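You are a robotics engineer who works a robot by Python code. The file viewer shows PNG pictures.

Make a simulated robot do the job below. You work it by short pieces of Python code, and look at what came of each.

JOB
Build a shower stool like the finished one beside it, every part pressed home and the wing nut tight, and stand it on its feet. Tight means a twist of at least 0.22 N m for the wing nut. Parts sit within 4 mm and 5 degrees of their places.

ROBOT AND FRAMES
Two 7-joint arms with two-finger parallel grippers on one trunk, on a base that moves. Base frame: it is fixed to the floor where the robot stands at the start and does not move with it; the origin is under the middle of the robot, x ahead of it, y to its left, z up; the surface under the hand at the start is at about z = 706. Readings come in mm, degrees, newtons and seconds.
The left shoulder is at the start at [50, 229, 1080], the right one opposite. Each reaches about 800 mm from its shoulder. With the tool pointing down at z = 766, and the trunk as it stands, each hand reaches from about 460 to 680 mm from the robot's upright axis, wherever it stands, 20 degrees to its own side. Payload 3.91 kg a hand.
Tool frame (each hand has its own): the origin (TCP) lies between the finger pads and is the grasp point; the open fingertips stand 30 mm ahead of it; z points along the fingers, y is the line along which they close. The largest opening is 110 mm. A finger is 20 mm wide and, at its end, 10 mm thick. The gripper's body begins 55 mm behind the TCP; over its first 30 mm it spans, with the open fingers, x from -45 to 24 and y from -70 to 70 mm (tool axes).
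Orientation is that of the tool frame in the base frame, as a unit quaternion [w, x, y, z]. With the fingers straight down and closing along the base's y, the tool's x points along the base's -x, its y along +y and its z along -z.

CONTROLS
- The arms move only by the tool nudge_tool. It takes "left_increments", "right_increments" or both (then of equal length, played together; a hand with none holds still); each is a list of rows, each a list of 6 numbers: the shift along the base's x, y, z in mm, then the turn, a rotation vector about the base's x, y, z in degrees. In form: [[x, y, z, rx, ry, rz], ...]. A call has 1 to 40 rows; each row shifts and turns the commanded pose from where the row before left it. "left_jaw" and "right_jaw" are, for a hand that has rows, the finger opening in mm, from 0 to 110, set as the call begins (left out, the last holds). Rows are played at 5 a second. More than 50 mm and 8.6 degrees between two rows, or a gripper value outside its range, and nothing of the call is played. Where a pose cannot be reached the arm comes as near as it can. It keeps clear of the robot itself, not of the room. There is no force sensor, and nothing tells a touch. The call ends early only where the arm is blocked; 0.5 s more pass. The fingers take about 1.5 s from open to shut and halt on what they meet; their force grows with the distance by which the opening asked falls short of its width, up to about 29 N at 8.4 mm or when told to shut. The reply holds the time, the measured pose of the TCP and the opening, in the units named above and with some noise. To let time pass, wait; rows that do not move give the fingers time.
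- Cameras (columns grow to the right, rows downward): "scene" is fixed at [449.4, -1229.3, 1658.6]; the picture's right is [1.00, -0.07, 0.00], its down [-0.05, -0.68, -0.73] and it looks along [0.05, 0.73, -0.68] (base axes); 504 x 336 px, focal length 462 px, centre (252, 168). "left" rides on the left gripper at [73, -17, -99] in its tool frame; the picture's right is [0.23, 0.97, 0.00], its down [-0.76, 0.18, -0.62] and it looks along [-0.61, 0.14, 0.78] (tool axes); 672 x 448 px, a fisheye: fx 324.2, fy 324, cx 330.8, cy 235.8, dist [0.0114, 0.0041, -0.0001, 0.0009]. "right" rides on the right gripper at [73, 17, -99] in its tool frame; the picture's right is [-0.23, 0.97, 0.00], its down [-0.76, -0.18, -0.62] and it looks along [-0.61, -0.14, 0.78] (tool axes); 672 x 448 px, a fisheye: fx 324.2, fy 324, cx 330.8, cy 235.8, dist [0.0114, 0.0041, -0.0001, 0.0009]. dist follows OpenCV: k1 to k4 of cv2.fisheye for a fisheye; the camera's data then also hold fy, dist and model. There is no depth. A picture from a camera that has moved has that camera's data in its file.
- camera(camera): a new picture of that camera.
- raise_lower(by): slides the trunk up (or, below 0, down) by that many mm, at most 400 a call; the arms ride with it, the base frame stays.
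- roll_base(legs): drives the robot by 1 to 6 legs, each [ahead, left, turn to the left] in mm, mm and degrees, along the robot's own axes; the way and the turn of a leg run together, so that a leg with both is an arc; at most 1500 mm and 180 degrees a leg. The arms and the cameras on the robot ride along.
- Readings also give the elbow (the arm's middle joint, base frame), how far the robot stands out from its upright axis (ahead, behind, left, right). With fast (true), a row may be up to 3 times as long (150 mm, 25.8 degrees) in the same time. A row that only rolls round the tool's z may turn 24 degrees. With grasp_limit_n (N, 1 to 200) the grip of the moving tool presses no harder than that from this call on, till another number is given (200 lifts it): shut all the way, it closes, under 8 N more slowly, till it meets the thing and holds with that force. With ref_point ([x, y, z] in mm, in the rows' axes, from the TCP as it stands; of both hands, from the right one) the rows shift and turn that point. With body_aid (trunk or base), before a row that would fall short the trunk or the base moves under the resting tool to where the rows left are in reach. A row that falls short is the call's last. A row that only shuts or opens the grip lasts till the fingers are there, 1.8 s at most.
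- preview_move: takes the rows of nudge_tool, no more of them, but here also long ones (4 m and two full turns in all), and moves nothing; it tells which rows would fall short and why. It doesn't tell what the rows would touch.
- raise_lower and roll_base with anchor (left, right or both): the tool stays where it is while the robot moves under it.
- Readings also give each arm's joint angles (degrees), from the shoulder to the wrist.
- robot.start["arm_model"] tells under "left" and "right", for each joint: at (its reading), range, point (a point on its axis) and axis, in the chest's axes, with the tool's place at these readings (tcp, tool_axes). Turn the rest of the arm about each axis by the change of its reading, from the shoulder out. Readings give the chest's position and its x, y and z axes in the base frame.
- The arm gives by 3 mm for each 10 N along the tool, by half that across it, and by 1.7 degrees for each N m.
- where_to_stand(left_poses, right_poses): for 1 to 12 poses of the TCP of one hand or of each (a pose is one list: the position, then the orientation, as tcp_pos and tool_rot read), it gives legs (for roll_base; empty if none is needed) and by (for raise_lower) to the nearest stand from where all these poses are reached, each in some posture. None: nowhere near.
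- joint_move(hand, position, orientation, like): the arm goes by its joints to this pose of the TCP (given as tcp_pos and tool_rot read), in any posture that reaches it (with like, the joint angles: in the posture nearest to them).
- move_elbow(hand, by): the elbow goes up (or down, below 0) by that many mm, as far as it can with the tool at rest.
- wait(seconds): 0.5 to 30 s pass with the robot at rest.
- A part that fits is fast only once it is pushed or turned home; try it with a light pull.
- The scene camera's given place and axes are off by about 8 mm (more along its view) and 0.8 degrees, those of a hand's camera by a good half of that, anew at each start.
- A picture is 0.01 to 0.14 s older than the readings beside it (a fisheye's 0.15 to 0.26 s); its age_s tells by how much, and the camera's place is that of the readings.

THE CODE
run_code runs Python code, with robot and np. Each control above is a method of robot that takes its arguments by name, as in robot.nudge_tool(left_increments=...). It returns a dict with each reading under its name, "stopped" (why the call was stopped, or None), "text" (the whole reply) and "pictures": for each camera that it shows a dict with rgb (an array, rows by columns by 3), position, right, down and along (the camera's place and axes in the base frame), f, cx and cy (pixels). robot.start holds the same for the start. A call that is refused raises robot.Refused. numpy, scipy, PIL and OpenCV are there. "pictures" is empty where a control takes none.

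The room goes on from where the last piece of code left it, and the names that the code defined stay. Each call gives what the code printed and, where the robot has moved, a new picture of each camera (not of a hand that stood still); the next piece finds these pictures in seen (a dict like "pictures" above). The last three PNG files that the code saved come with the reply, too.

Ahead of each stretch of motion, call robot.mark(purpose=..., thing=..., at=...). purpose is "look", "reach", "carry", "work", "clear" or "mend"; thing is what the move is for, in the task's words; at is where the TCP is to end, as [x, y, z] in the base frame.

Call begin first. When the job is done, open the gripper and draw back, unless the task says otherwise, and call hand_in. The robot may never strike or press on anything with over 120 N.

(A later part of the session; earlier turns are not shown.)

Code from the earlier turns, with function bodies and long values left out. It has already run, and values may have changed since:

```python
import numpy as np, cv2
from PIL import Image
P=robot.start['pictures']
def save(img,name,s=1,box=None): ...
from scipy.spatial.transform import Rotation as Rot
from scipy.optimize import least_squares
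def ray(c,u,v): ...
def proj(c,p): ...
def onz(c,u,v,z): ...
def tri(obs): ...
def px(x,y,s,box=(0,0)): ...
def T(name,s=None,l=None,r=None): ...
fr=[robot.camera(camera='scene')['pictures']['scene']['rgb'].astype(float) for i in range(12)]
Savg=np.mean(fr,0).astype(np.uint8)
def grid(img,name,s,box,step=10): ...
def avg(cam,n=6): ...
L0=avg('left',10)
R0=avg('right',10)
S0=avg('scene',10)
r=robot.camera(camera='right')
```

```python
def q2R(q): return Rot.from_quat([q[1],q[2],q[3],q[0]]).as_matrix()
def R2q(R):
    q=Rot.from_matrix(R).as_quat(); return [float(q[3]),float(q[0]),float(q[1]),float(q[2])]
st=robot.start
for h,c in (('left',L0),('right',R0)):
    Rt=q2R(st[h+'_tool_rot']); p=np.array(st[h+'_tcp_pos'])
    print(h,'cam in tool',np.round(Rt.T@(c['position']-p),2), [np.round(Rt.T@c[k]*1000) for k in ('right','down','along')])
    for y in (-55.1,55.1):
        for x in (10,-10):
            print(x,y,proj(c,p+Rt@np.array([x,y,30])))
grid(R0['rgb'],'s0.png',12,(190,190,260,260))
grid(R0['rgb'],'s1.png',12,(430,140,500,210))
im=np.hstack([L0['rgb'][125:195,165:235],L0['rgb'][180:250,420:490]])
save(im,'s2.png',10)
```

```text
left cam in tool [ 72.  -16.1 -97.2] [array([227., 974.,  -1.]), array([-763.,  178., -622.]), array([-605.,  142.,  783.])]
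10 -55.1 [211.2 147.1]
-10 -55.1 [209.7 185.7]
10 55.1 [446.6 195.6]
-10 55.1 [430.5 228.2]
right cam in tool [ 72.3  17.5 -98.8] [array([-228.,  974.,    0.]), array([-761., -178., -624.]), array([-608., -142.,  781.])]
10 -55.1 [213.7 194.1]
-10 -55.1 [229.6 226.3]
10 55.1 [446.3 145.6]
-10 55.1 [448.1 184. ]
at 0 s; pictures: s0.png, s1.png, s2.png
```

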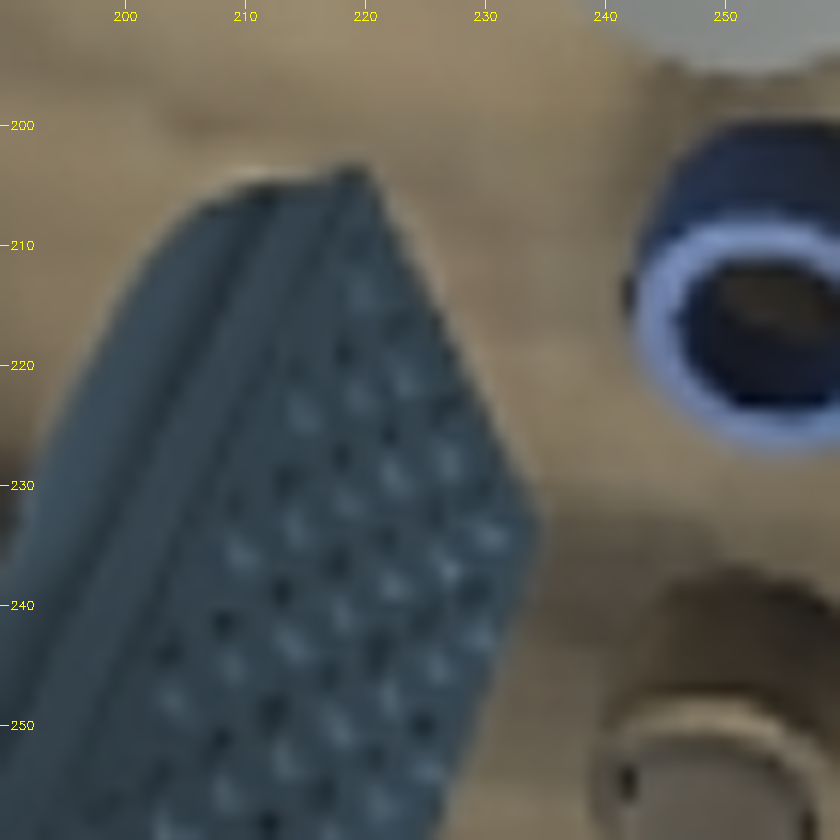

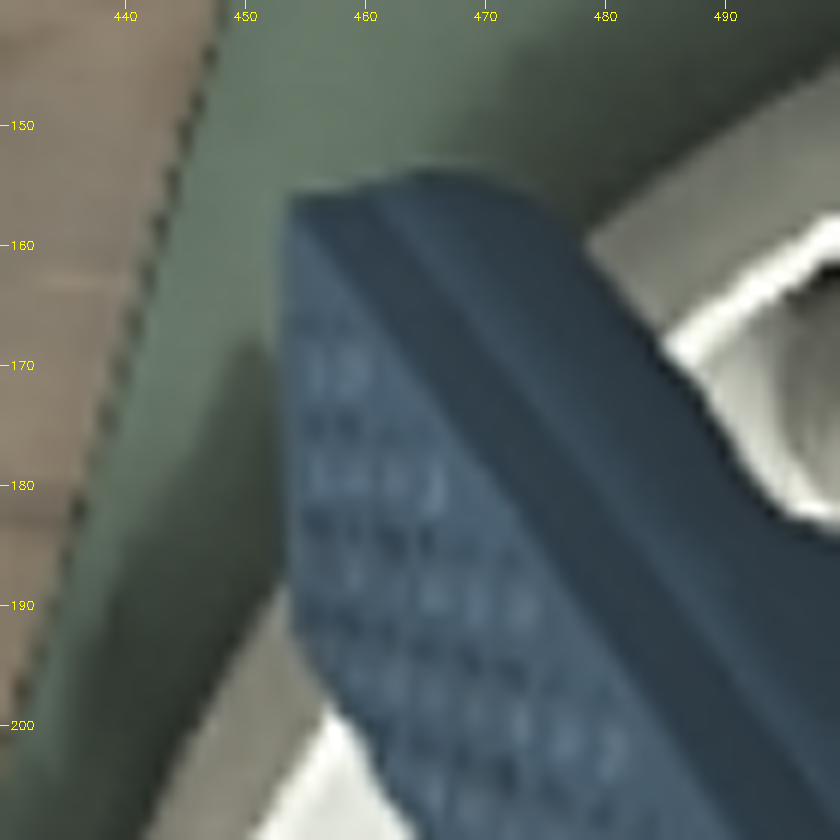

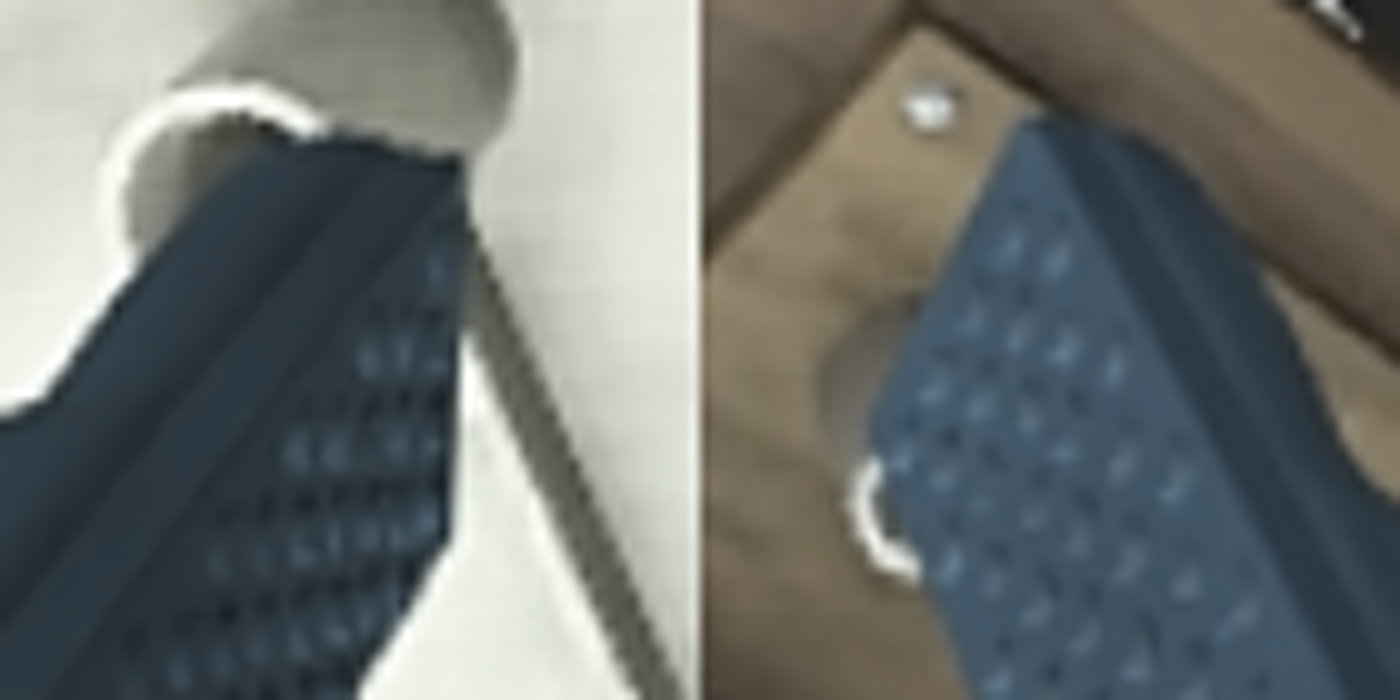

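```python
# nominal mounts (camera axes as columns, in tool frame)
def orth(M):
    U,_,Vt=np.linalg.svd(M); return U@Vt
MN={'right':(np.array([72.7,17.,-98.7]),orth(np.array([[-.2275,.9738,0],[-.7617,-.178,-.623],[-.6067,-.1417,.7822]]).T)),
    'left':(np.array([72.7,-17.,-98.7]),orth(np.array([[.2275,.9738,0],[-.7617,.178,-.623],[-.6067,.1417,.7822]]).T))}
CAL={'scene':np.zeros(6),'left':np.zeros(6),'right':np.zeros(6)}
def camR(c): return orth(np.array([c['right'],c['down'],c['along']]).T)
def corr(c,d,e=None):
    R=camR(c); p=np.array(c['position'],float)
    if e is not None: d=d+e
    p=p+R@d[:3]; R=R@Rot.from_rotvec(np.radians(d[3:])).as_matrix()
    o={k:c[k] for k in ('f','cx','cy','fy','dist','model','rgb') if k in c}
    o.update(position=p,right=R[:,0],down=R[:,1],along=R[:,2]); return o
def toolcam(h):
    p,R=MN[h]; return dict(position=p,right=R[:,0],down=R[:,1],along=R[:,2],f=324.2,fy=324.,cx=330.8,cy=235.8,dist=L0['dist'],model='fisheye')
VIEWS={'S0':('scene',S0),'L0':('left',L0),'R0':('right',R0),'Lt':('left',toolcam('left')),'Rt':('right',toolcam('right'))}
VERR={}
VAR={}; PTS={}; OBS=[]; PRI={}
def defpt(n,p,names=None):
    names=names or [n+'.x',n+'.y',n+'.z']; PTS[n]=names
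    for a,b in zip(names,p):
        if isinstance(a,str) and a not in VAR: VAR[a]=float(b)
def getp(n,V=None):
    V=V or VAR
    return np.array([ (V[a] if isinstance(a,str) else (a[0]*V[a[1]] if isinstance(a,tuple) else a)) for a in PTS[n]],float)
def C(v): return corr(VIEWS[v][1],CAL[VIEWS[v][0]],VERR.get(v))
def addobs(v,n,u,w,s=.5):
    global OBS
    OBS=[o for o in OBS if not(o[0]==v and o[1]==n)]+[(v,n,float(u),float(w),s)]
def BA(verbose=True,thr=1.0):
    used=sorted({ (a if isinstance(a,str) else a[1]) for o in OBS for a in PTS[o[1]] if isinstance(a,(str,tuple))}); 
    vs=[v for v in VIEWS if v not in('S0','Lt','Rt') and any(o[0]==v for o in OBS)]
    cams=['scene','left','right']
    x0=np.concatenate([CAL[c] for c in cams]+[VERR.get(v,np.zeros(6)) for v in vs]+[[VAR[a] for a in used]])
    byv={}
    for o in OBS: byv.setdefault(o[0],[]).append(o)
    def un(x):
        cal={c:x[6*i:6*i+6] for i,c in enumerate(cams)}; ve={v:x[18+6*i:24+6*i] for i,v in enumerate(vs)}
        V=dict(VAR); V.update(zip(used,x[18+6*len(vs):])); return cal,ve,V
    def f(x):
        cal,ve,V=un(x); r=[]
        pp={n:getp(n,V) for n in {o[1] for o in OBS}}
        for v,os_ in byv.items():
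            c=corr(VIEWS[v][1],cal[VIEWS[v][0]],ve.get(v))
            uv=proj(c,np.array([pp[o[1]] for o in os_])); m=np.array([o[2:] for o in os_])
            r.append(((uv-m[:,:2])/m[:,2:]).ravel())
        r.append(cal['scene']/[5,5,8,.5,.5,.5])
        for c in cams[1:]: r.append(cal[c]/[3,3,4,.35,.35,.35])
        for v in vs: r.append(ve[v]/VSIG)
        r.append([ (V[a]-m)/s for a,(m,s) in PRI.items() if a in used])
        return np.concatenate(r)
    s=least_squares(f,x0,loss='soft_l1',f_scale=2.,x_scale='jac',max_nfev=30)
    cal,ve,V=un(s.x); CAL.update(cal); VERR.update(ve); VAR.update(V)
    cov=np.linalg.pinv(s.jac.T@s.jac); sd=np.sqrt(np.diag(cov)); SD.update(zip(used,sd[18+6*len(vs):]))
    if verbose:
        for i,c in enumerate(cams): print(c,['%.2f'%a for a in CAL[c]],['%.2f'%a for a in sd[6*i:6*i+6]])
        for o in OBS:
            e=proj(C(o[0]),getp(o[1]))-o[2:4]
            if np.linalg.norm(e)>thr: print('  res',o[0],o[1],e)
SD={}; VSIG=np.array([.5,.5,.5,.08,.08,.08])
def AP(n,z=None,xy=None,s=None,l=None,r=None,sig=.6):
    obs=[]
    if s: obs.append(('S0',)+px(*s,3))
    if l: obs.append(('L0',)+px(*l,2.5))
    if r: obs.append(('R0',)+px(*r,2.5))
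    p=tri([(C(v),u,w) for v,u,w in obs])[0] if len(obs)>1 else onz(C(obs[0][0]),*obs[0][1:],VAR.get(z,900))
    defpt(n,p,[(xy or n)+'.x',(xy or n)+'.y',z or n+'.z'])
    for v,u,w in obs: addobs(v,n,u,w,sig)
AP('scr1','zscr',None,(622,571),(317,54),(1058,232))
AP('scr2','zscr',None,(487,852),None,(381,198))
AP('scr3','zscr',None,(1043,654))
AP('mat1','zmat',None,(633,542),(420,71),(1152,230))
AP('mat2','zmat',None,(722,341),(1059,418),(1589,368))
AP('mat3','zmat',None,(979,605),None,(1003,729))
AP('sNL','zsock',None,(785,358),(806,529),(1502,511))
AP('sFR','zsock',None,(908,484),None,(1189,704))
AP('sNR','zsock',None,(745,453))
AP('sFL','zsock',None,(935,382))
AP('f1','zfoot',None,(648,607),(146,126),(907,339))
AP('f2','zfoot',None,(777,616),(147,345),(914,550))
AP('f3','zfoot',None,(679,733),None,(627,451))
AP('f4','zfoot',None,(564,775),None,(485,300))
AP('c1','zcol',None,(744,689),(71,268),(769,507))
AP('c2','zcol',None,(754,760),None,(638,541))
AP('c3','zcol',None,(935,657),(159,526),None)
AP('c4','zcol',None,(912,745),None,(723,705))
AP('scr5','zscr',None,(742,317),(1107,477),(1621,395))
AP('scr6','zscr',None,None,(958,638),(1541,551))
AP('scr7','zscr',None,(802,193),(1371,672))
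AP('rB1','zring',None,(833,300),(1029,651),(1595,539))
AP('rA1','zring',None,(778,289),None,(1640,461))
AP('rA2','zring',None,(821,193),(1333,709))
AP('rB2','zring',None,(875,202))
AP('tabNR','ztab',None,(427,892),None,(324,125))
AP('tabNL','ztab',None,(780,185),(1420,645))
AP('ub1','zbead','u1',(881,572),(77,549),(914,770),1)
AP('ub2','zbead','u2',(860,642),None,(755,759),1)
AP('ub3','zbead','u3',(838,720),None,(597,744),1)
AP('ub4','zbead','u4',(811,803),None,None,1)
for i,s in enumerate([(886,460),(864,528),(841,605),(815,692)]): AP('ut%d'%(i+1),'zut','u%d'%(i+1),s)
AP('lb1','zboard','l1',None,(171,578),None,1.5)
AP('lb3','zboard','l3',None,None,(640,741),1.5)
for i,s in enumerate([(1031,484),(1018,556),(1003,637),(987,729)]): AP('lt%d'%(i+1),'zlt','l%d'%(i+1),s)
PRI['zboard']=(708,5); VAR['zboard']=708.
AP('side',None,None,(607,850),None,(210,572))
AP('cross',None,None,(840,444),(592,535))
VAR['fw']=9.7; VAR['fz']=30.; VAR['fy']=55.1; PRI.update(fw=(10,.7),fz=(30,.7),fy=(55.1,.4))
for n,sx,sy,ru,lu in (('t1',1,-1,(220,203),(211.3,140.3)),('t2',-1,-1,(234.8,233),(209.6,178.8)),('t3',1,1,(453.3,155.8),(451.8,191.2)),('t4',-1,1,(453.9,192),(436.3,222.5))):
    PTS[n]=[(sx,'fw'),(sy,'fy'),'fz']; addobs('Rt',n,*ru,.6); addobs('Lt',n,*lu,.6)
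BA()
for n in PTS: print(n,getp(n))
print({k:round(v,1) for k,v in SD.items() if k[0]=='z'})
```

```text
scene ['4.75', '2.42', '-7.33', '0.27', '-0.50', '-0.05'] ['3.72', '3.38', '5.44', '0.13', '0.16', '0.18']
left ['-0.56', '1.30', '5.01', '-0.23', '-0.04', '-0.05'] ['0.54', '0.75', '1.14', '0.24', '0.18', '0.10']
right ['-2.42', '-2.66', '-0.76', '0.26', '-0.04', '-0.06'] ['0.43', '0.71', '1.17', '0.21', '0.14', '0.10']
  res S0 mat2 [ 1.4 -0.4]
scr1 [ 374.8 -295.   706. ]
scr2 [ 271.3 -603.1  706. ]
scr3 [ 757.8 -425.4  706. ]
mat1 [ 382.8 -245.   697.1]
mat2 [492.7  86.3 697.1]
mat3 [ 713.7 -355.6  697.1]
sNL [551.6 -30.3 753.9]
sFR [ 657.8 -240.6  753.9]
sNR [ 500.6 -184.2  753.9]
sFL [708.5 -82.3 753.9]
f1 [ 402.7 -375.1  737.2]
f2 [ 517.8 -391.9  737.2]
f3 [ 427.2 -516.8  737.2]
f4 [ 334.3 -554.5  737.2]
c1 [ 483.8 -461.8  721.4]
c2 [ 488.5 -537.4  721.4]
c3 [ 656.  -435.1  721.4]
c4 [ 621.5 -531.   721.4]
scr5 [513.7 120.8 706. ]
scr6 [639.6  79.5 706. ]
scr7 [606.1 397.6 706. ]
rB1 [621.  114.4 727.3]
rA1 [556.6 139.9 727.3]
rA2 [628.1 360.9 727.3]
rB2 [697.  332.1 727.3]
tabNR [ 222.7 -627.1  692.2]
tabNL [581.9 445.2 692.2]
ub1 [ 603.6 -412.   809.3]
ub2 [ 576.7 -490.   809.3]
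ub3 [ 550.4 -568.3  809.3]
ub4 [ 524.7 -645.   809.3]
ut1 [ 603.6 -412.   937.6]
ut2 [ 576.7 -490.   937.6]
ut3 [ 550.4 -568.3  937.6]
ut4 [ 524.7 -645.   937.6]
lb1 [ 711.1 -451.5  708.7]
lb3 [ 658.8 -606.9  708.7]
lt1 [ 711.1 -451.5  940. ]
lt2 [ 685.1 -529.1  940. ]
lt3 [ 658.8 -606.9  940. ]
lt4 [ 633.4 -685.2  940. ]
side [ 380.1 -694.3  839.4]
cross [ 603.4 -134.9  718.7]
t1 [  9.5 -55.3  29.9]
t2 [ -9.5 -55.3  29.9]
t3 [ 9.5 55.3 29.9]
t4 [-9.5 55.3 29.9]
{'zbead': np.float64(1.9), 'zboard': np.float64(2.9), 'zcol': np.float64(2.1), 'zfoot': np.float64(2.0), 'zlt': np.float64(3.2), 'zmat': np.float64(2.1), 'zring': np.float64(2.7), 'zscr': np.float64(2.1), 'zsock': np.float64(2.1), 'ztab': np.float64(2.6), 'zut': np.float64(2.1)}
at 0 s; pictures: none, as the robot has not moved
```

```python
def zon(c,xy,u,v):
    o,d=ray(c,u,v); t=((np.array(xy)-o[:2])@d[:2])/(d[:2]@d[:2]); p=o+t*d; return round(p[2],1),round(np.linalg.norm(p[:2]-xy),1)
cs=C('S0'); cr=C('R0'); cl=C('L0')
b=(310,0)
feet={'NR':(254,912),'FR':(620,890),'NL':(174,704),'FL':(514,688)}
for k,v in feet.items(): print(k,onz(cs,*px(*v,8,b),697))
xy=onz(cs,*px(254,912,8,b),697)[:2]
# front-surface marks: move the reference toward the camera by the radius
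def front(c,xy,r):
    d=c['position'][:2]-xy; return xy+r*d/np.linalg.norm(d)
for n,v,r in (('foot top',(259,874),17),('g1',(279,755),14),('g2',(286,701),14),('g3',(293,652),14),('collar low',(333,431),19),('collar up',(338,388),19),('ring top',(346,322),17),('bead',(348,311),15),('socket',(372,155),17)):
    print(n,zon(cs,front(cs,xy,r),*px(*v,8,b)))
xy=onz(cs,*px(620,890,8,b),697)[:2]
for n,v,r in (('foot top',(630,852),17),('g1',(662,735),14),('g2',(674,686),14),('g3',(684,636),14),('collar low',(742,413),19),('collar up',(750,368),19),('ring top',(768,308),17),('bead',(772,294),15)):
    print(n,zon(cs,front(cs,xy,r),*px(*v,8,b)))
xy=getp('lt4')[:2]
for v in ((983,857),(976,897),(970,938)): print('kit groove',zon(cs,front(cs,xy,14),*px(*v,6,(160,130))))
xy=getp('lt1')[:2]
for v in ((245,930),(195,1000),(145,1078)): print('kit groove',zon(cl,front(cl,xy,14),*px(*v,6,(0,110))))
print('seat rim',[np.linalg.norm(onz(cs,*px(*v,3),735)[:2]-[604.6,-134.5]) for v in ((688,437),(998,440),(840,342),(840,543))])
print('seat rim L',[np.linalg.norm(onz(cl,*px(*v,2.5),735)[:2]-[604.6,-134.5]) for v in ((560,241),(902,530),(310,440))])
print('wing nut',onz(cs,*px(813,953,6,(160,130)),717),onz(cs,*px(798,895,6,(160,130)),728),onz(cs,*px(832,985,6,(160,130)),728))
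print('table far',onz(cs,*px(1232,246,3),695),onz(cs,*px(1213,980,3),695))
print('side table edge',onz(cs,*px(1345,1005,3),839),onz(cs,*px(545,1005,3),839))
print(robot.where_to_stand(right_poses=[[603,-412,925,0,0,1,0],[525,-645,925,0,0,1,0],[711,-451,925,0,0,1,0],[633,-685,925,0,0,1,0],[708,-82,1170,0,0,1,0],[552,-30,1170,0,0,1,0]])['text'])
```

```text
NR [841.2  59.  697. ]
FR [1005.5   64.2  697. ]
NL [836.9 224.6 697. ]
FL [999.9 227.1 697. ]
foot top (np.float64(729.2), np.float64(0.4))
g1 (np.float64(788.0), np.float64(0.2))
g2 (np.float64(814.5), np.float64(0.3))
g3 (np.float64(838.1), np.float64(0.6))
collar low (np.float64(941.6), np.float64(1.6))
collar up (np.float64(959.9), np.float64(0.9))
ring top (np.float64(986.5), np.float64(0.1))
bead (np.float64(990.1), np.float64(0.2))
socket (np.float64(1053.5), np.float64(0.1))
foot top (np.float64(728.8), np.float64(0.4))
g1 (np.float64(787.2), np.float64(2.1))
g2 (np.float64(811.4), np.float64(2.2))
g3 (np.float64(835.4), np.float64(1.4))
collar low (np.float64(940.3), np.float64(3.2))
collar up (np.float64(959.4), np.float64(2.2))
ring top (np.float64(984.0), np.float64(3.5))
bead (np.float64(988.9), np.float64(3.8))
kit groove (np.float64(859.3), np.float64(0.2))
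kit groove (np.float64(835.2), np.float64(0.2))
kit groove (np.float64(809.8), np.float64(0.2))
kit groove (np.float64(804.1), np.float64(0.3))
kit groove (np.float64(829.3), np.float64(0.2))
kit groove (np.float64(855.1), np.float64(1.5))
seat rim [np.float64(160.65877327617727), np.float64(161.03567040138407), np.float64(156.5331766846392), np.float64(166.27424967455056)]
seat rim L [np.float64(161.3251248229412), np.float64(160.20204092489232), np.float64(159.65888055024138)]
wing nut [ 586.  -642.7  717. ] [ 581.9 -623.3  728. ] [ 589.9 -664.1  728. ]
table far [1147.4  247.3  695. ] [ 820.2 -741.4  695. ]
side table edge [ 843.  -836.9  839. ] [ 341.9 -805.2  839. ]
legs: [[0.0, -225.0, 0.0], [0.0, 0.0, 60.0]]
by: 100.0
at 0 s; pictures: scene
```

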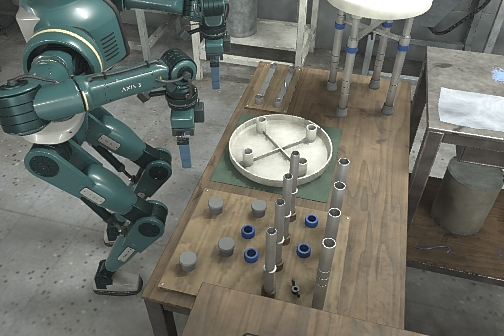

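```python
AM=robot.start['arm_model']
def fk(h,q):
    m=AM[h]; R=np.eye(3); t=np.zeros(3); pts=[]
    for i in range(7):
        a=np.array(m['axis'][i]); a=a/np.linalg.norm(a); p=np.array(m['point'][i])
        pts.append(R@p+t)
        Ri=Rot.from_rotvec(a*np.radians(q[i]-m['at'][i])).as_matrix()
        t=t+R@(p-Ri@p); R=R@Ri
    return R@np.array(m['tcp'])+t, R@orth(np.array(m['tool_axes']).T), np.array(pts)
def Rz(a): return Rot.from_euler('z',a,degrees=True).as_matrix()
def toolR(hx,tilt=0):
    # hx: heading of tool x (camera side); tilt>0: fingers swing toward the camera side (camera comes on top)
    R=Rz(hx-180)@np.diag([-1.,1,-1]); return R@Rot.from_euler('y',tilt,degrees=True).as_matrix()
def ik(h,p,R,base,q0,w=0.02):
    Rb=Rz(base[2]); pl=Rb.T@(np.array(p,float)-[base[0],base[1],base[3]]); Rl=Rb.T@R
    rg=np.array(AM[h]['range']); q0=np.clip(q0,rg[:,0]+.01,rg[:,1]-.01)
    def f(q):
        a,b,_=fk(h,q); return np.concatenate([a-pl,np.degrees(Rot.from_matrix(b@Rl.T).as_rotvec())*3,w*(q-q0)])
    s=least_squares(f,q0,bounds=(rg[:,0],rg[:,1]),max_nfev=60)
    return s.x,np.linalg.norm(s.fun[:6]),Rb@fk(h,s.x)[2][3]+[base[0],base[1],base[3]]
def ony(c,u,v,y):
    o,d=ray(c,u,v); return o+d*(y-o[1])/d[1]
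print('knee front',ony(cs,*px(503,660,3),-130),'toe',onz(cs,*px(428,862,3),10))
print('shelf/apron edge',tri([(cr,*px(620,76,2.5)),(cl,*px(600,5,2.5))])[0], onz(cr,*px(662,66,2.5),0),onz(cl,*px(1117,297,2.5),0))
print(toolR(0,30))
q=np.array(AM['right']['at'])
B1=(75,-60,15,1080)
for n,p in (('u1',(603,-412,1000)),('u1',(603,-412,895)),('FL',(708,-82,960)),('FL',(708,-82,895)),('u2',(577,-490,895)),('NL',(552,-30,960)),('u3',(550,-568,895)),('FR',(658,-240,900)),('u4',(525,-645,895)),('NR',(500,-184,900))):
    q,e,el=ik('right',p,toolR(180),B1,q); print(n,q,round(e,1),el)
q=np.array(AM['left']['at'])
for p,hx in (((520,100,990),140),((570,230,990),100),((590,240,990),71)):
    q,e,el=ik('left',p,toolR(hx),B1,q); print(p,q,round(e,1),el)
```

```text
knee front [ 208.9 -130.   396.5] toe [  58.1 -151.5   10. ]
shelf/apron edge [  276.4  -845.6 -1355.2] [ 242. -588.    0.] [573.7 396.5   0. ]
[[ 0.9  0.   0.5]
 [ 0.  -1.   0. ]
 [ 0.5  0.  -0.9]]
u1 [-21.  116.8  17.8  90.6 115.  -84.8  23.5] 0.0 [ 321.  -514.7 1208.8]
u1 [-32.4 113.5  15.5  94.3 109.4 -70.6  25.7] 0.0 [ 337.8 -518.7 1178.4]
FL [-66.  147.   62.8  75.8 112.2 -71.9  51.6] 43.9 [ 464.  -352.2 1181.3]
FL [-66.  147.   52.7  80.5 114.  -59.4  52.1] 52.9 [ 464.6 -353.7 1178.1]
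u2 [-58.5  90.7  59.   92.   90.4 -90.5  17.6] 0.0 [ 285.  -561.5 1082. ]
NL [-66.  147.   72.  100.6 108.6 -76.7  78.2] 23.3 [ 463.1 -351.4 1184.2]
u3 [-66.   83.3  70.1  85.8  87.  -93.7   4.4] 0.0 [ 249.9 -571.2 1066.6]
FR [-66.  131.2  55.3  85.1 107.4 -75.8  44.4] 0.0 [ 435.6 -430.8 1157.6]
u4 [-66.   80.   72.7  74.7  84.4 -95.1  -9.9] 0.0 [ 233.9 -574.  1060.3]
NR [-66.  122.8  64.  122.5  98.  -78.6  76.6] 0.0 [ 412.6 -466.2 1146.5]
(520, 100, 990) [  83.8   14.   -62.8   86.2   81.5 -115.    13.8] 0.0 [ 342.9  308.9 1056. ]
(570, 230, 990) [  87.2   23.7  -65.4   71.4   79.5 -111.3  -49.9] 0.0 [ 317.3  353.9 1074.3]
(590, 240, 990) [  89.3   21.4  -67.6   63.6   79.1 -109.4  -83.8] 0.0 [ 324.5  343.3 1084. ]
at 0 s; pictures: none, as the robot has not moved
```

```python
def ikm(h,p,R,base,q0,n=8,seed=0):
    # posture with the best joint margin near q0's branch
    Rb=Rz(base[2]); pl=Rb.T@(np.array(p,float)-[base[0],base[1],base[3]]); Rl=Rb.T@R
    rg=np.array(AM[h]['range']); mid=rg.mean(1); hw=(rg[:,1]-rg[:,0])/2
    rs=np.random.RandomState(seed); best=None
    for k in range(n):
        qi=np.clip(q0+(rs.randn(7)*25 if k else 0),rg[:,0]+1,rg[:,1]-1)
        def f(q):
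            a,b,_=fk(h,q); return np.concatenate([a-pl,np.degrees(Rot.from_matrix(b@Rl.T).as_rotvec())*3,1.0*((q-mid)/hw)**5])
        s=least_squares(f,qi,bounds=(rg[:,0],rg[:,1]),max_nfev=40)
        if best is None or s.cost<best.cost: best=s
        if best.cost<.4: break
    q=best.x
    return q,round(np.linalg.norm(best.fun[:6]),1),round(np.min(np.minimum(q-rg[:,0],rg[:,1]-q))),Rb@fk(h,q)[2][3]+[base[0],base[1],base[3]]
qr=np.array([40,50,40,80,70,-100,20.])
for zc in (1080,1180):
  B1=(75,-60,15,zc)
  for n,p in (('u1',(603,-412,1000)),('u1',(603,-412,895)),('FL',(708,-82,960)),('FL',(708,-82,895)),('NL',(552,-30,960)),('FR',(658,-240,900)),('u4',(525,-645,895)),('NR',(500,-184,900))):
    print(zc,n,*ikm('right',p,toolR(180),B1,qr,3))
```

```text
1080 u1 [ 111.1   77.1  -95.5   90.5   94.9 -105.1   28.9] 0.0 10 [ 340.1 -534.3 1110.1]
1080 u1 [  44.2   74.1  -33.3   94.3   79.4 -102.6   28.1] 0.1 12 [ 334.7 -533.  1023.2]
1080 FL [ 94.   21.8 -82.9  53.9  88.  -99.1  47.2] 0.0 16 [ 491.9 -285.7 1103. ]
1080 FL [ 86.4  22.7 -81.   56.   83.  -94.4  47.8] 0.0 21 [ 492.  -290.3 1064.5]
1080 NL [ 98.5  28.5 -88.6  94.1  97.8 -94.8  81. ] 0.1 20 [ 485.6 -322.  1121.9]
1080 FR [  71.4   50.   -60.1   85.1   76.5 -104.    45.3] 0.1 11 [ 438.7 -434.1 1021.8]
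1080 u4 [ -38.4   77.2   53.8   74.7   76.2 -101.2  -11. ] 0.0 14 [ 238.9 -569.8 1031.1]
1080 NR [ 77.8  58.8 -73.8 122.5  87.7 -98.2  77.6] 0.0 17 [ 416.7 -469.9 1047.9]
1180 u1 [  45.9   74.5  -34.7   94.2   80.  -102.9   28.2] 0.1 12 [ 335.3 -533.4 1126.5]
1180 u1 [ 25.5  67.6 -24.3  91.5  70.  -93.3  25.4] 0.0 22 [ 324.1 -523.8 1074.4]
1180 FL [ 84.4  22.7 -84.5  55.6  83.8 -89.8  47.7] 0.0 25 [ 491.2 -290.4 1153.1]
1180 FL [ 71.5  19.7 -69.4  52.2  67.7 -90.1  44.3] 0.0 25 [ 480.3 -278.3 1092.1]
1180 NL [ 74.5  27.6 -75.   95.3  76.9 -98.7  79.9] 0.0 16 [ 480.6 -319.3 1109. ]
1180 FR [  50.    43.2  -42.9   82.6   59.4 -101.5   39.4] 0.0 13 [ 418.2 -414.4 1039.9]
1180 u4 [-24.3  70.4  32.5  71.7  71.  -90.8 -12.8] 0.0 24 [ 236.7 -559.8 1087.5]
1180 NR [  42.6   52.1  -51.5  119.8   65.4 -101.4   70.7] 0.1 14 [ 384.9 -457.2 1039. ]
at 0 s; pictures: none, as the robot has not moved
```

```python
CMD={}; LAST={}
def meas(r,h): return np.array(r[h+'_tcp_pos'],float),q2R(r[h+'_tool_rot'])
def campose(c,h):
    R=camR(c)@MN[h][1].T; return np.array(c['position'])-R@MN[h][0],R
def sync(r,hs=('left','right')):
    LAST.update(r)
    for h in hs: CMD[h]=meas(r,h)
def rv(A,B): return np.degrees(Rot.from_matrix(B@A.T).as_rotvec())
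def dense(h,wps,blend=30):
    W=[CMD[h]]
    for w in wps:
        p,R=(w if isinstance(w,tuple) and len(w)==2 else (w,None))
        W.append((np.array(p,float),W[-1][1] if R is None else R))
    # cumulative rotation vector coordinates (relative), corners rounded by quadratic blends
    def lerp(a,b,t): return (a[0]+(b[0]-a[0])*t,Rot.from_rotvec(np.radians(rv(a[1],b[1]))*t).as_matrix()@a[1])
    out=[W[0]]; cur=W[0]
    for i in range(1,len(W)):
        if i<len(W)-1:
            bl=blend[i-1] if isinstance(blend,(list,tuple)) else blend
            d0=max(np.linalg.norm(W[i][0]-W[i-1][0]),1e-6); d1=max(np.linalg.norm(W[i+1][0]-W[i][0]),1e-6)
            a=lerp(W[i],W[i-1],min(.5,bl/d0)); b=lerp(W[i],W[i+1],min(.5,bl/d1))
            out+=[lerp(cur,a,t) for t in np.linspace(0,1,41)[1:]]
            out+=[lerp(lerp(a,W[i],t),lerp(W[i],b,t),t) for t in np.linspace(0,1,21)[1:]]; cur=b
        else: out+=[lerp(cur,W[i],t) for t in np.linspace(0,1,41)[1:]]
    return out
def arcl(D,v,w): return np.concatenate([[0],np.cumsum([max(np.linalg.norm(b[0]-a[0])/v,np.linalg.norm(rv(a[1],b[1]))/w)+1e-9 for a,b in zip(D,D[1:])])])
def prof(N):
    s=np.ones(N)
    if N>=6: s[[0,-1]]=.35; s[[1,-2]]=.75
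    elif N>=3: s[[0,-1]]=.6
    return np.cumsum(s)/s.sum(),s.sum()
def plan(h,wps,v=40,w=7.5,blend=30,N=None):
    D=dense(h,wps,blend); s=arcl(D,v,w)
    if N is None:
        N=1
        while prof(N)[1]<s[-1]: N+=1
    poses=[]
    for t in prof(N)[0]*s[-1]:
        i=min(np.searchsorted(s,t),len(s)-1); i=max(i,1); k=(t-s[i-1])/(s[i]-s[i-1]); a,b=D[i-1],D[i]
        poses.append((a[0]+(b[0]-a[0])*k,Rot.from_rotvec(np.radians(rv(a[1],b[1]))*k).as_matrix()@a[1]))
    return poses
def rows(h,poses):
    out=[]; a=CMD[h]
    for b in poses: out.append([float(x) for x in np.concatenate([b[0]-a[0],rv(a[1],b[1])])]); a=b
    return out
def report(r,hs):
    for h in hs:
        p,R=meas(r,h); print(h,'tcp',p,'err',p-CMD[h][0],'rot',np.round(rv(CMD[h][1],R),1),'jaw',r[h+'_gripper_width'],'q',np.round(r[h+'_joint angles']).astype(int),'elb',np.round(r[h+'_elbow']).astype(int))
    if r['stopped']: print('STOPPED',r['stopped'],'\n',r['text'])
def play(ps,jaw={},quiet=False,**kw):
    a={h+'_increments':rows(h,p) for h,p in ps.items()}; a.update({h+'_jaw':j for h,j in jaw.items() if j is not None})
    r=robot.nudge_tool(**a,**kw); LAST.update(r)
    for h,p in ps.items(): CMD[h]=p[-1]
    if not quiet or r['stopped']: report(r,ps)
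    return r
def go(h,wps,jaw=None,v=40,w=7.5,blend=30,quiet=False,**kw): return play({h:plan(h,wps,v,w,blend)},{h:jaw},quiet,**kw)
def plan2(lw,rw,v=40,w=7.5,blend=30):
    N=max(len(plan('left',lw,v,w,blend)),len(plan('right',rw,v,w,blend)))
    return {'left':plan('left',lw,v,w,blend,N),'right':plan('right',rw,v,w,blend,N)}
def prev(ps):
    print(robot.preview_move(**{h+'_increments':rows(h,p) for h,p in ps.items()})['text'])
def grip(h,j,**kw): return play({h:[CMD[h]]},{h:j},**kw)
def mark(pu,th,at): robot.mark(purpose=pu,thing=th,at=[float(a) for a in at])
mark('reach','upper leg',[603,-412,895])
r=robot.raise_lower(by=70); print(r['text'])
r=robot.roll_base(legs=[[70,-60,15]]); print(r['text']); sync(r)
```

```text
time_s: 1.4
left_tcp_pos: [414.5, -50.8, 1033.3]
left_tool_rot: [0.001, 0.0, 1.0, 0.0]
left_gripper_width: 110.2
left_joint angles: [78.8, 1.1, -63.8, 88.6, 77.0, -115.2, 82.0]
left_elbow: [358.1, 217.9, 1100.2]
right_tcp_pos: [346.5, -394.7, 1048.2]
right_tool_rot: [0.0, 0.0, 1.0, -0.001]
right_gripper_width: 110.2
right_joint angles: [-4.1, 106.5, 11.1, 117.4, 107.8, -88.4, 29.4]
right_elbow: [75.3, -524.6, 1240.6]
trunk travel left (down, up): [-370.0, 133.0]
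robot x, y, heading: [1.3, 1.2, -0.1]
stands out: [459.0, 295.0, 295.0, 595.0]
chest position: [-0.3, 1.1, 1150.6]
chest axes: [[1.0, 0.0, -0.0002], [0.0, 1.0, 0.0001], [0.0002, -0.0001, 1.0]]
time_s: 3.0
left_tcp_pos: [490.0, 9.8, 1033.3]
left_tool_rot: [0.0, -0.132, 0.991, 0.0]
left_gripper_width: 110.2
left_joint angles: [78.9, 1.1, -63.7, 88.6, 77.0, -115.3, 82.0]
left_elbow: [361.7, 251.1, 1098.7]
right_tcp_pos: [515.7, -339.7, 1049.1]
right_tool_rot: [0.0, -0.131, 0.991, 0.0]
right_gripper_width: 110.2
right_joint angles: [-4.0, 106.6, 11.2, 117.4, 107.8, -88.5, 29.4]
right_elbow: [287.9, -536.4, 1241.3]
trunk travel left (down, up): [-371.0, 132.0]
robot x, y, heading: [77.4, -52.5, 15.0]
stands out: [459.0, 295.0, 295.0, 595.0]
chest position: [76.8, -51.0, 1150.4]
chest axes: [[0.9653, 0.2613, -0.0003], [-0.2613, 0.9653, 0.0], [0.0003, 0.0001, 1.0]]
at 3 s; pictures: scene, right, left
```

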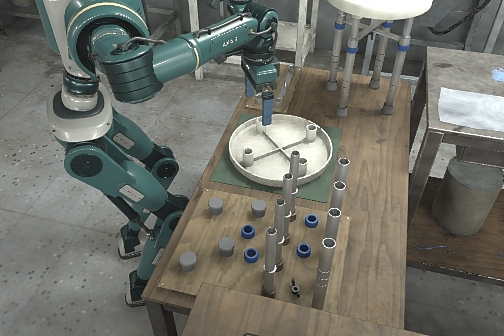

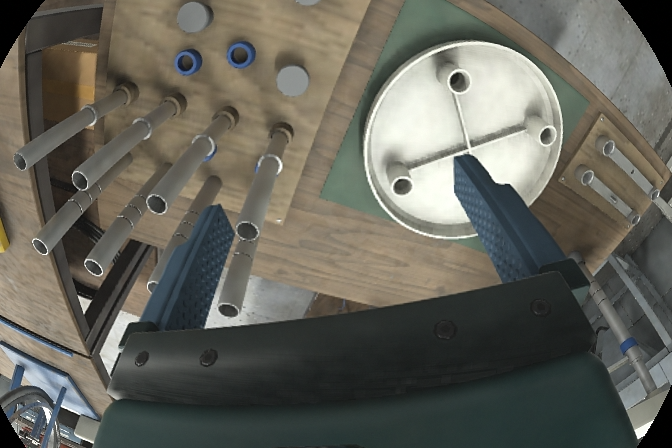

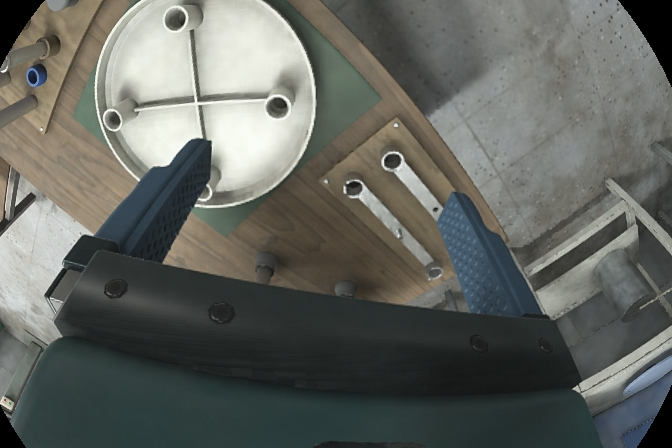

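```python
from scipy.ndimage import map_coordinates, gaussian_filter
from scipy.optimize import minimize
def gray(c): return c['rgb'].astype(float).mean(2)
def samp(g,uv): return map_coordinates(g,[uv[...,1],uv[...,0]],order=1,mode='nearest')
def up(g,k=3): return cv2.resize(g,None,fx=k,fy=k,interpolation=cv2.INTER_CUBIC)
def sampu(gu,uv,k=3): return samp(gu,(uv+.5)*k-.5)
def symfit(c,p,r0,r1,search=4,g=None,ang=(0,360),ax=None):
    gu=up(gray(c) if g is None else g); th=np.radians(np.linspace(ang[0],ang[1],72,endpoint=False)); rr=np.arange(r0,r1+.01,.4)
    ax=np.eye(3) if ax is None else ax
    ring=(np.cos(th)[None,:,None]*ax[:,0]+np.sin(th)[None,:,None]*ax[:,1])*rr[:,None,None]
    def prof_(d):
        I=sampu(gu,proj(c,p+d[0]*ax[:,0]+d[1]*ax[:,1]+ring)); G=np.diff(I,axis=0); return (np.sign(G)*np.abs(G)**.7).mean(1)
    f=lambda d:-(prof_(d)**2).sum()
    gs=np.arange(-search,search+.01,1.); b=min(((f((x,y)),x,y) for x in gs for y in gs))
    s=minimize(f,b[1:],method='Nelder-Mead',options=dict(xatol=.02,fatol=1e-3,initial_simplex=np.array(b[1:])+np.array([[0,0],[.5,0],[0,.5]])))
    pr=prof_(s.x); rm=(rr[1:]+rr[:-1])/2
    return p+s.x[0]*ax[:,0]+s.x[1]*ax[:,1],-s.fun,(round(rm[pr.argmax()],1),round(rm[pr.argmin()],1))
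def rect(c,p,half=25,res=.25):
    a=np.arange(-half,half,res); X,Y=np.meshgrid(a,a)
    uv=proj(c,np.stack([p[0]-Y,p[1]-X,np.full_like(X,p[2])],-1)).astype(np.float32)   # up=+x, left=+y
    return cv2.remap(c['rgb'],uv[...,0],uv[...,1],cv2.INTER_CUBIC)
def mont(ims,name,n=7):
    ims=list(ims)
    while len(ims)%n: ims.append(np.zeros_like(ims[0]))
    Image.fromarray(np.vstack([np.hstack(ims[i:i+n]) for i in range(0,len(ims),n)])).save(name)
RAD={'ut':(8,15),'lt':(10,17),'sN':(10,16),'sF':(10,16),'f':(16,23),'c':(10,20),'rA':(10,18),'rB':(10,18),'scr':(0.5,6)}
def radof(n):
    for k in sorted(RAD,key=len,reverse=True):
        if n.startswith(k): return RAD[k]
TILES=[]
def detect(v,names,search=4,sig=.3,add=True):
    c=C(v)
    for n in names:
        p0=getp(n); p,sc,rr=symfit(c,p0,*radof(n),search)
        uv=proj(c,p)
        if add: addobs(v,n,*uv,sig)
        im=rect(c,p).copy(); cv2.circle(im,(100*16,100*16),int(rr[0]*4*16),(255,0,0),1,cv2.LINE_AA,4); cv2.drawMarker(im,(100,100),(0,255,0),0,8)
        cv2.putText(im,f'{v} {n}',(3,14),0,.5,(255,255,0),1); cv2.putText(im,f'{p[0]-p0[0]:.1f},{p[1]-p0[1]:.1f} r{rr[0]} {rr[1]} s{sc:.0f}',(3,194),0,.42,(255,255,0),1); TILES.append(im)
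def tiles(name='s0.png',n=8):
    mont(TILES,name,min(n,len(TILES))); TILES.clear()
def view(name,h,n=4): VIEWS[name]=(h,avg(h,n)); return C(name)
view('R1','right'); view('L1','left')
for h,v in (('right','R1'),('left','L1')):
    p,R=campose(VIEWS[v][1],h); p2,R2=meas(LAST,h); print(h,p,p2,rv(R,R2)*10)
detect('R1',['ut1','ut2','ut3','ut4','lt1','lt3','lt4','sNR','sNL','sFR','f2','f3','c1','c2','rA1','rB1','scr3','scr5'])
detect('L1',['sNR','sNL','sFR','rA1','rB1','rB2','c3','scr3','scr5','scr6'])
detect('R0',['f1','f2','f3','f4','c1','c2','sNL','sFR','scr1','scr2']); detect('L0',['f1','f2','c1','c3','sNL','rB1','scr1','scr5'])
tiles()
```

```text
right [ 514.6 -340.2 1049.2] [ 515.7 -339.7 1049.1] [ 0.7 -0.7  0. ]
left [ 488.1    8.3 1033.1] [ 490.     9.8 1033.3] [-0.1 -0.2  0.1]
at 3 s; pictures: s0.png
```

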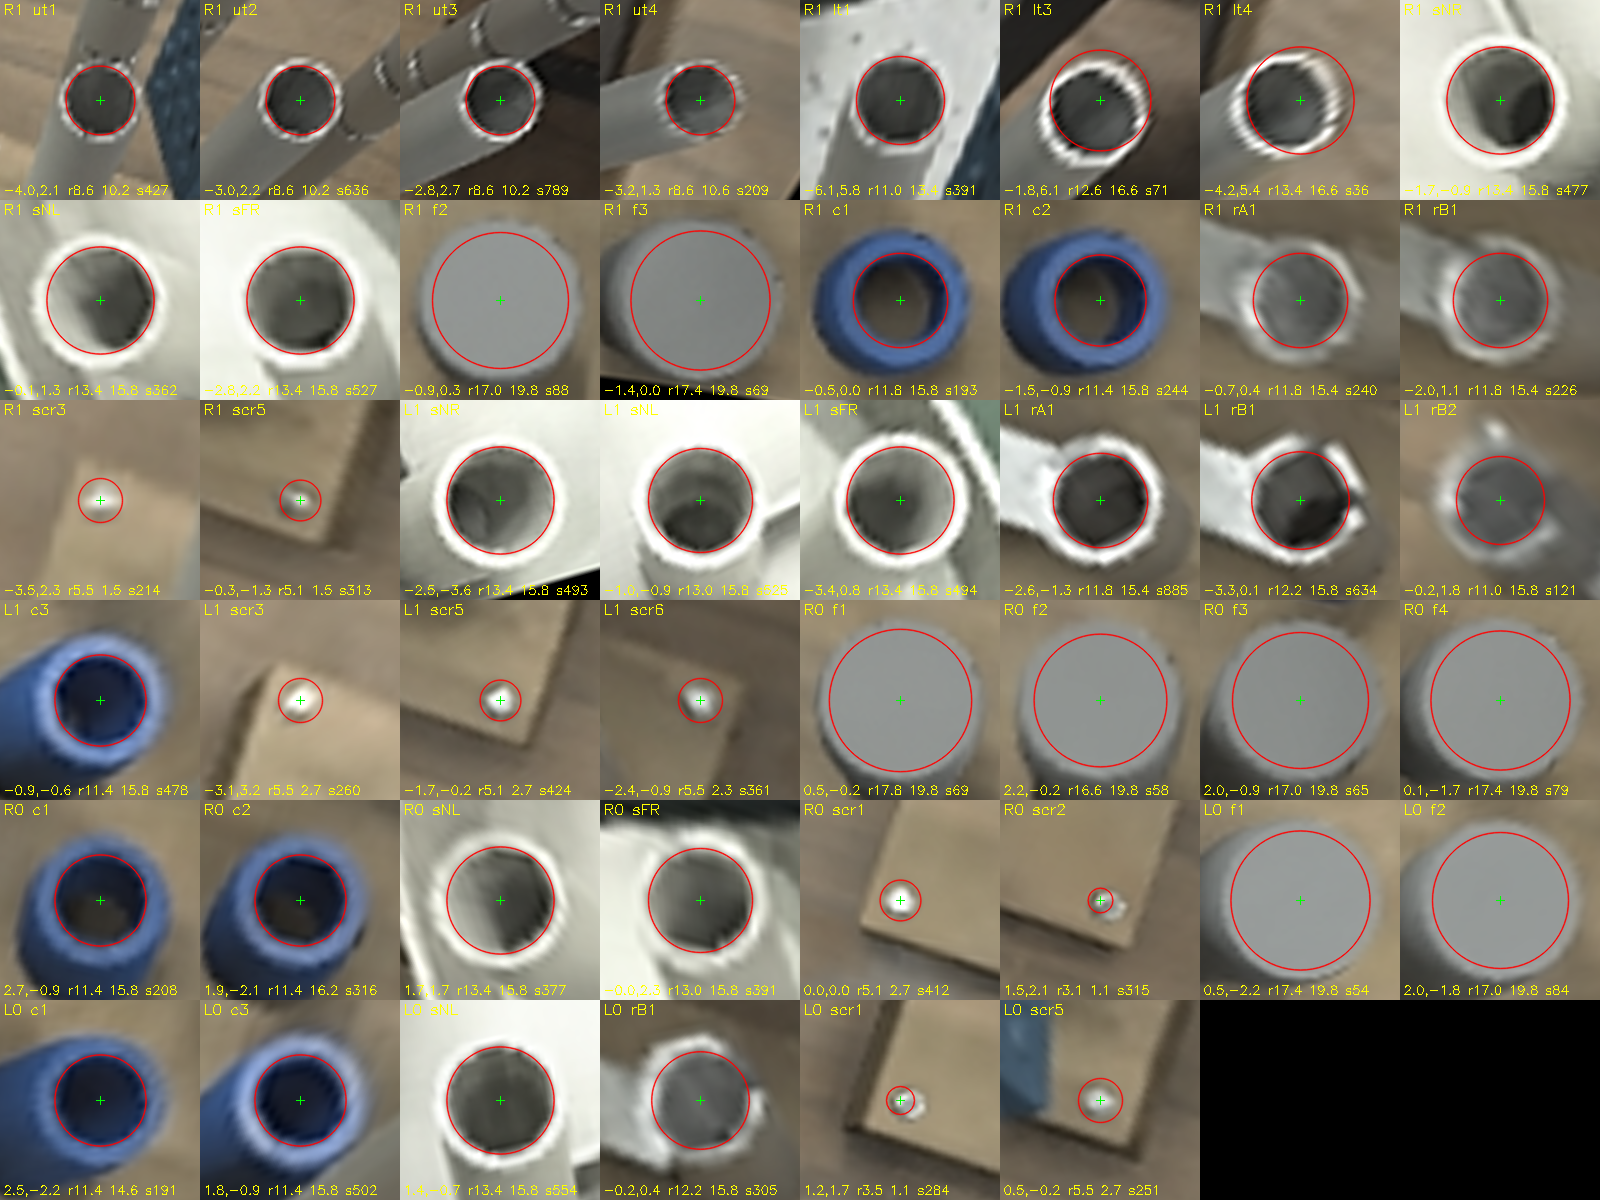

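```python
detect('R1',['lt3','lt4'],search=12)
addobs('R0','scr2',*px(381,198,2.5),.6); addobs('L0','scr1',*px(317,54,2.5),.6)
VSIG=np.array([.6,.6,.6,.05,.05,.05])
BA(False)
detect('S0',['ut1','ut2','ut3','ut4','lt1','lt2','lt3','lt4','sNR','sNL','sFR','sFL','c1','c2','c3','c4','f1','f2','f3','f4','rA1','rB1'],search=3,sig=.35)
tiles()
BA()
for n in PTS:
    if n[:2] in('ut','lt','sN','sF','rA','rB','c1','c2','c3','c4','f1','f2','f3','f4','sc','ma','ub'): print(n,getp(n))
print({k:round(float(v),1) for k,v in SD.items() if k[0]=='z'})
print(VERR)
print(seen['right']['position'],VIEWS['R1'][1]['position'],VIEWS['R1'][1]['position_sd'])
```

```text
scene ['1.82', '4.28', '1.45', '0.42', '-0.43', '-0.19'] ['2.49', '2.16', '3.46', '0.09', '0.11', '0.13']
left ['-0.21', '1.32', '4.71', '-0.25', '-0.16', '-0.09'] ['0.34', '0.59', '1.14', '0.15', '0.11', '0.08']
right ['-2.80', '-2.92', '-0.86', '0.15', '0.10', '-0.11'] ['0.30', '0.55', '1.16', '0.12', '0.09', '0.08']
  res S0 mat2 [ 1.4 -0.3]
  res S0 ub1 [-1.4 -0.5]
  res S0 ub2 [-1.1 -0.6]
  res S0 ub3 [-1.2 -0.8]
  res L0 lb1 [ 1.9 -0.2]
  res R0 lb3 [1.3 0.9]
scr1 [ 374.3 -294.8  707.8]
scr2 [ 272.1 -600.9  707.8]
scr3 [ 754.8 -422.2  707.8]
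mat1 [ 382.  -245.   699.3]
mat2 [491.3  85.  699.3]
mat3 [ 711.5 -354.3  699.3]
sNL [550.2 -31.6 757.7]
sFR [ 653.7 -238.8  757.7]
sNR [ 498.5 -186.8  757.7]
sFL [705.4 -84.8 757.7]
f1 [ 401.6 -374.6  741.7]
f2 [ 517.  -391.   741.7]
f3 [ 427.3 -515.   741.7]
f4 [ 334.  -553.   741.7]
c1 [ 484.  -460.7  725.7]
c2 [ 487.8 -536.4  725.7]
c3 [ 654.1 -433.4  725.7]
c4 [ 619.  -528.9  725.7]
scr5 [512.6 119.3 707.8]
scr6 [637.5  77.8 707.8]
scr7 [604.3 394.7 707.8]
rB1 [617.5 112.7 730.8]
rA1 [554.  136.9 730.8]
rA2 [625.  356.2 730.8]
rB2 [695.5 330.4 730.8]
ub1 [ 600.3 -410.   811.9]
ub2 [ 574.3 -487.8  811.9]
ub3 [ 548.4 -565.6  811.9]
ub4 [ 522.5 -643.3  811.9]
ut1 [ 600.3 -410.   937.9]
ut2 [ 574.3 -487.8  937.9]
ut3 [ 548.4 -565.6  937.9]
ut4 [ 522.5 -643.3  937.9]
lt1 [ 709.4 -446.9  937.6]
lt2 [ 683.6 -524.5  937.6]
lt3 [ 657.5 -602.3  937.6]
lt4 [ 631.7 -680.   937.6]
{'zbead': 1.7, 'zboard': 2.7, 'zcol': 1.7, 'zfoot': 1.6, 'zlt': 1.4, 'zmat': 1.9, 'zring': 1.8, 'zscr': 1.7, 'zsock': 1.5, 'ztab': 2.3, 'zut': 1.3}
{'L0': array([-0.1, -0.1, -0.6,  0. , -0. , -0. ]), 'R0': array([ 0.5, -0.7,  0.2,  0. , -0. ,  0. ]), 'R1': array([-0.3,  0.2, -0.1, -0. ,  0. , -0. ]), 'L1': array([-0.2,  0.4,  0.3, -0. , -0. , -0. ])}
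[ 440.1 -342.5 1148. ] [ 440.1 -342.5 1148. ] [0. 0. 0.]
at 3 s; pictures: s0.png
```

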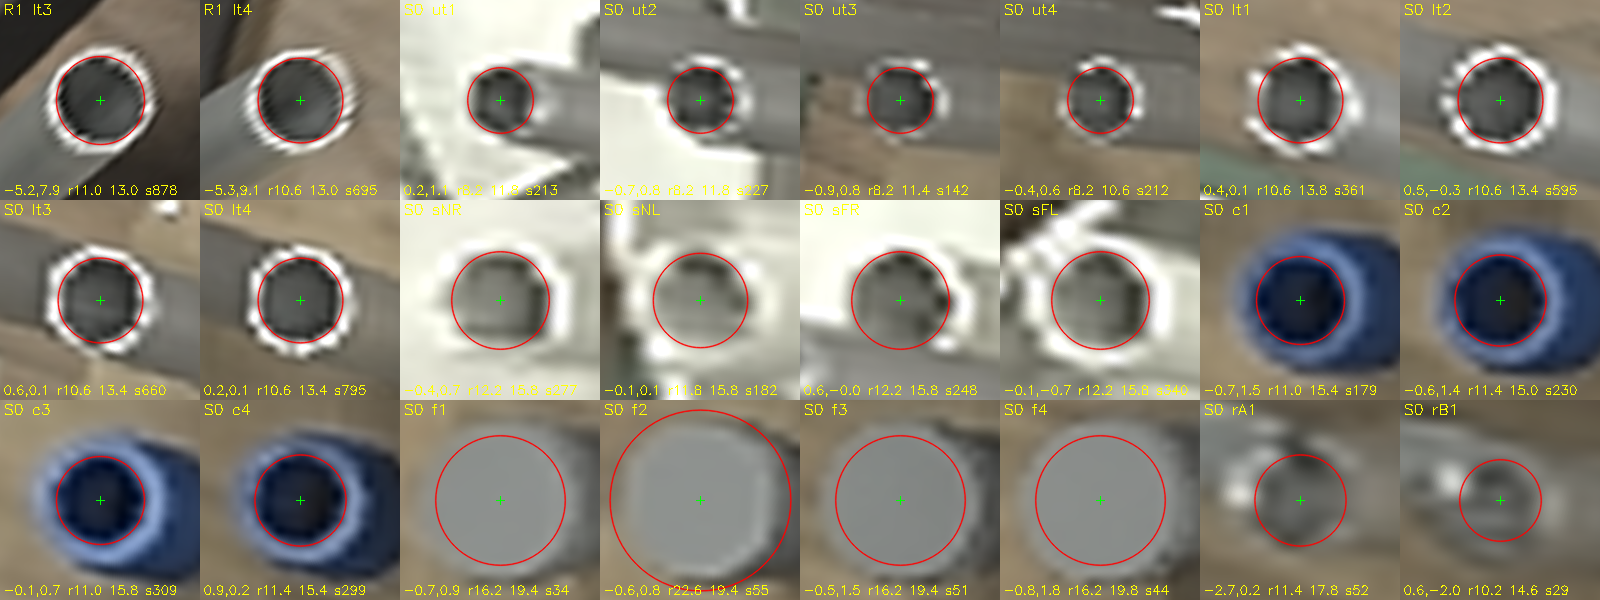

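```python
for h,v in (('right','R1'),('left','L1')):
    p,R=campose(VIEWS[v][1],h); CMD[h]=((p+CMD[h][0])/2,R)
RU=toolR(195)
u=getp('ut1')
ps=plan2([((527,403,1000),toolR(90))],[((u[0],u[1],990),RU)])
pr=plan('right',[((u[0],u[1],990),RU)],v=20); ps['right']=pr+[pr[-1]]*(len(ps['left'])-len(pr))
prev(ps); print(len(ps['left']))
```

```text
every row is in reach
16
at 3 s; pictures: scene
```

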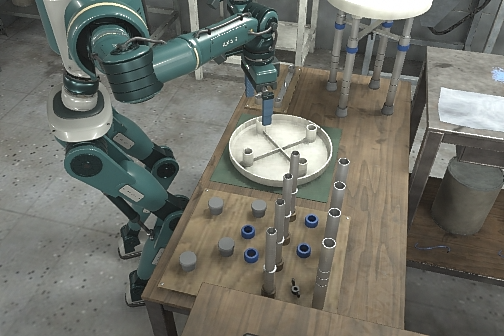

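```python
mark('reach','upper leg',[u[0],u[1],890])
ps=plan2([((527,403,1000),toolR(90))],[((u[0],u[1],990),RU)])
r=play(ps,{'left':50,'right':46})
view('R2','right'); view('L2','left')
for h,v in (('right','R2'),('left','L2')):
    p,R=campose(VIEWS[v][1],h); print(h,p-CMD[h][0],rv(CMD[h][1],R)*10)
```

```text
left tcp [ 529.2  403.5 1002.5] err [2.2 0.5 2.5] rot [-0.2  0.  -0.1] jaw 50.5 q [ 88  46 -79  73  86 -99 -78] elb [ 233  446 1146]
right tcp [ 600.2 -409.   990.9] err [-0.1  1.   0.9] rot [0.1 0.  0.2] jaw 45.8 q [-27 111  16  94 108 -76  10] elb [ 331 -516 1244]
right [-0.7  0.2 -0.5] [0.4 0.1 3.3]
left [1.9 0.3 0.9] [-1.7  0.2 -0.8]
at 7 s; pictures: scene, right, left
```

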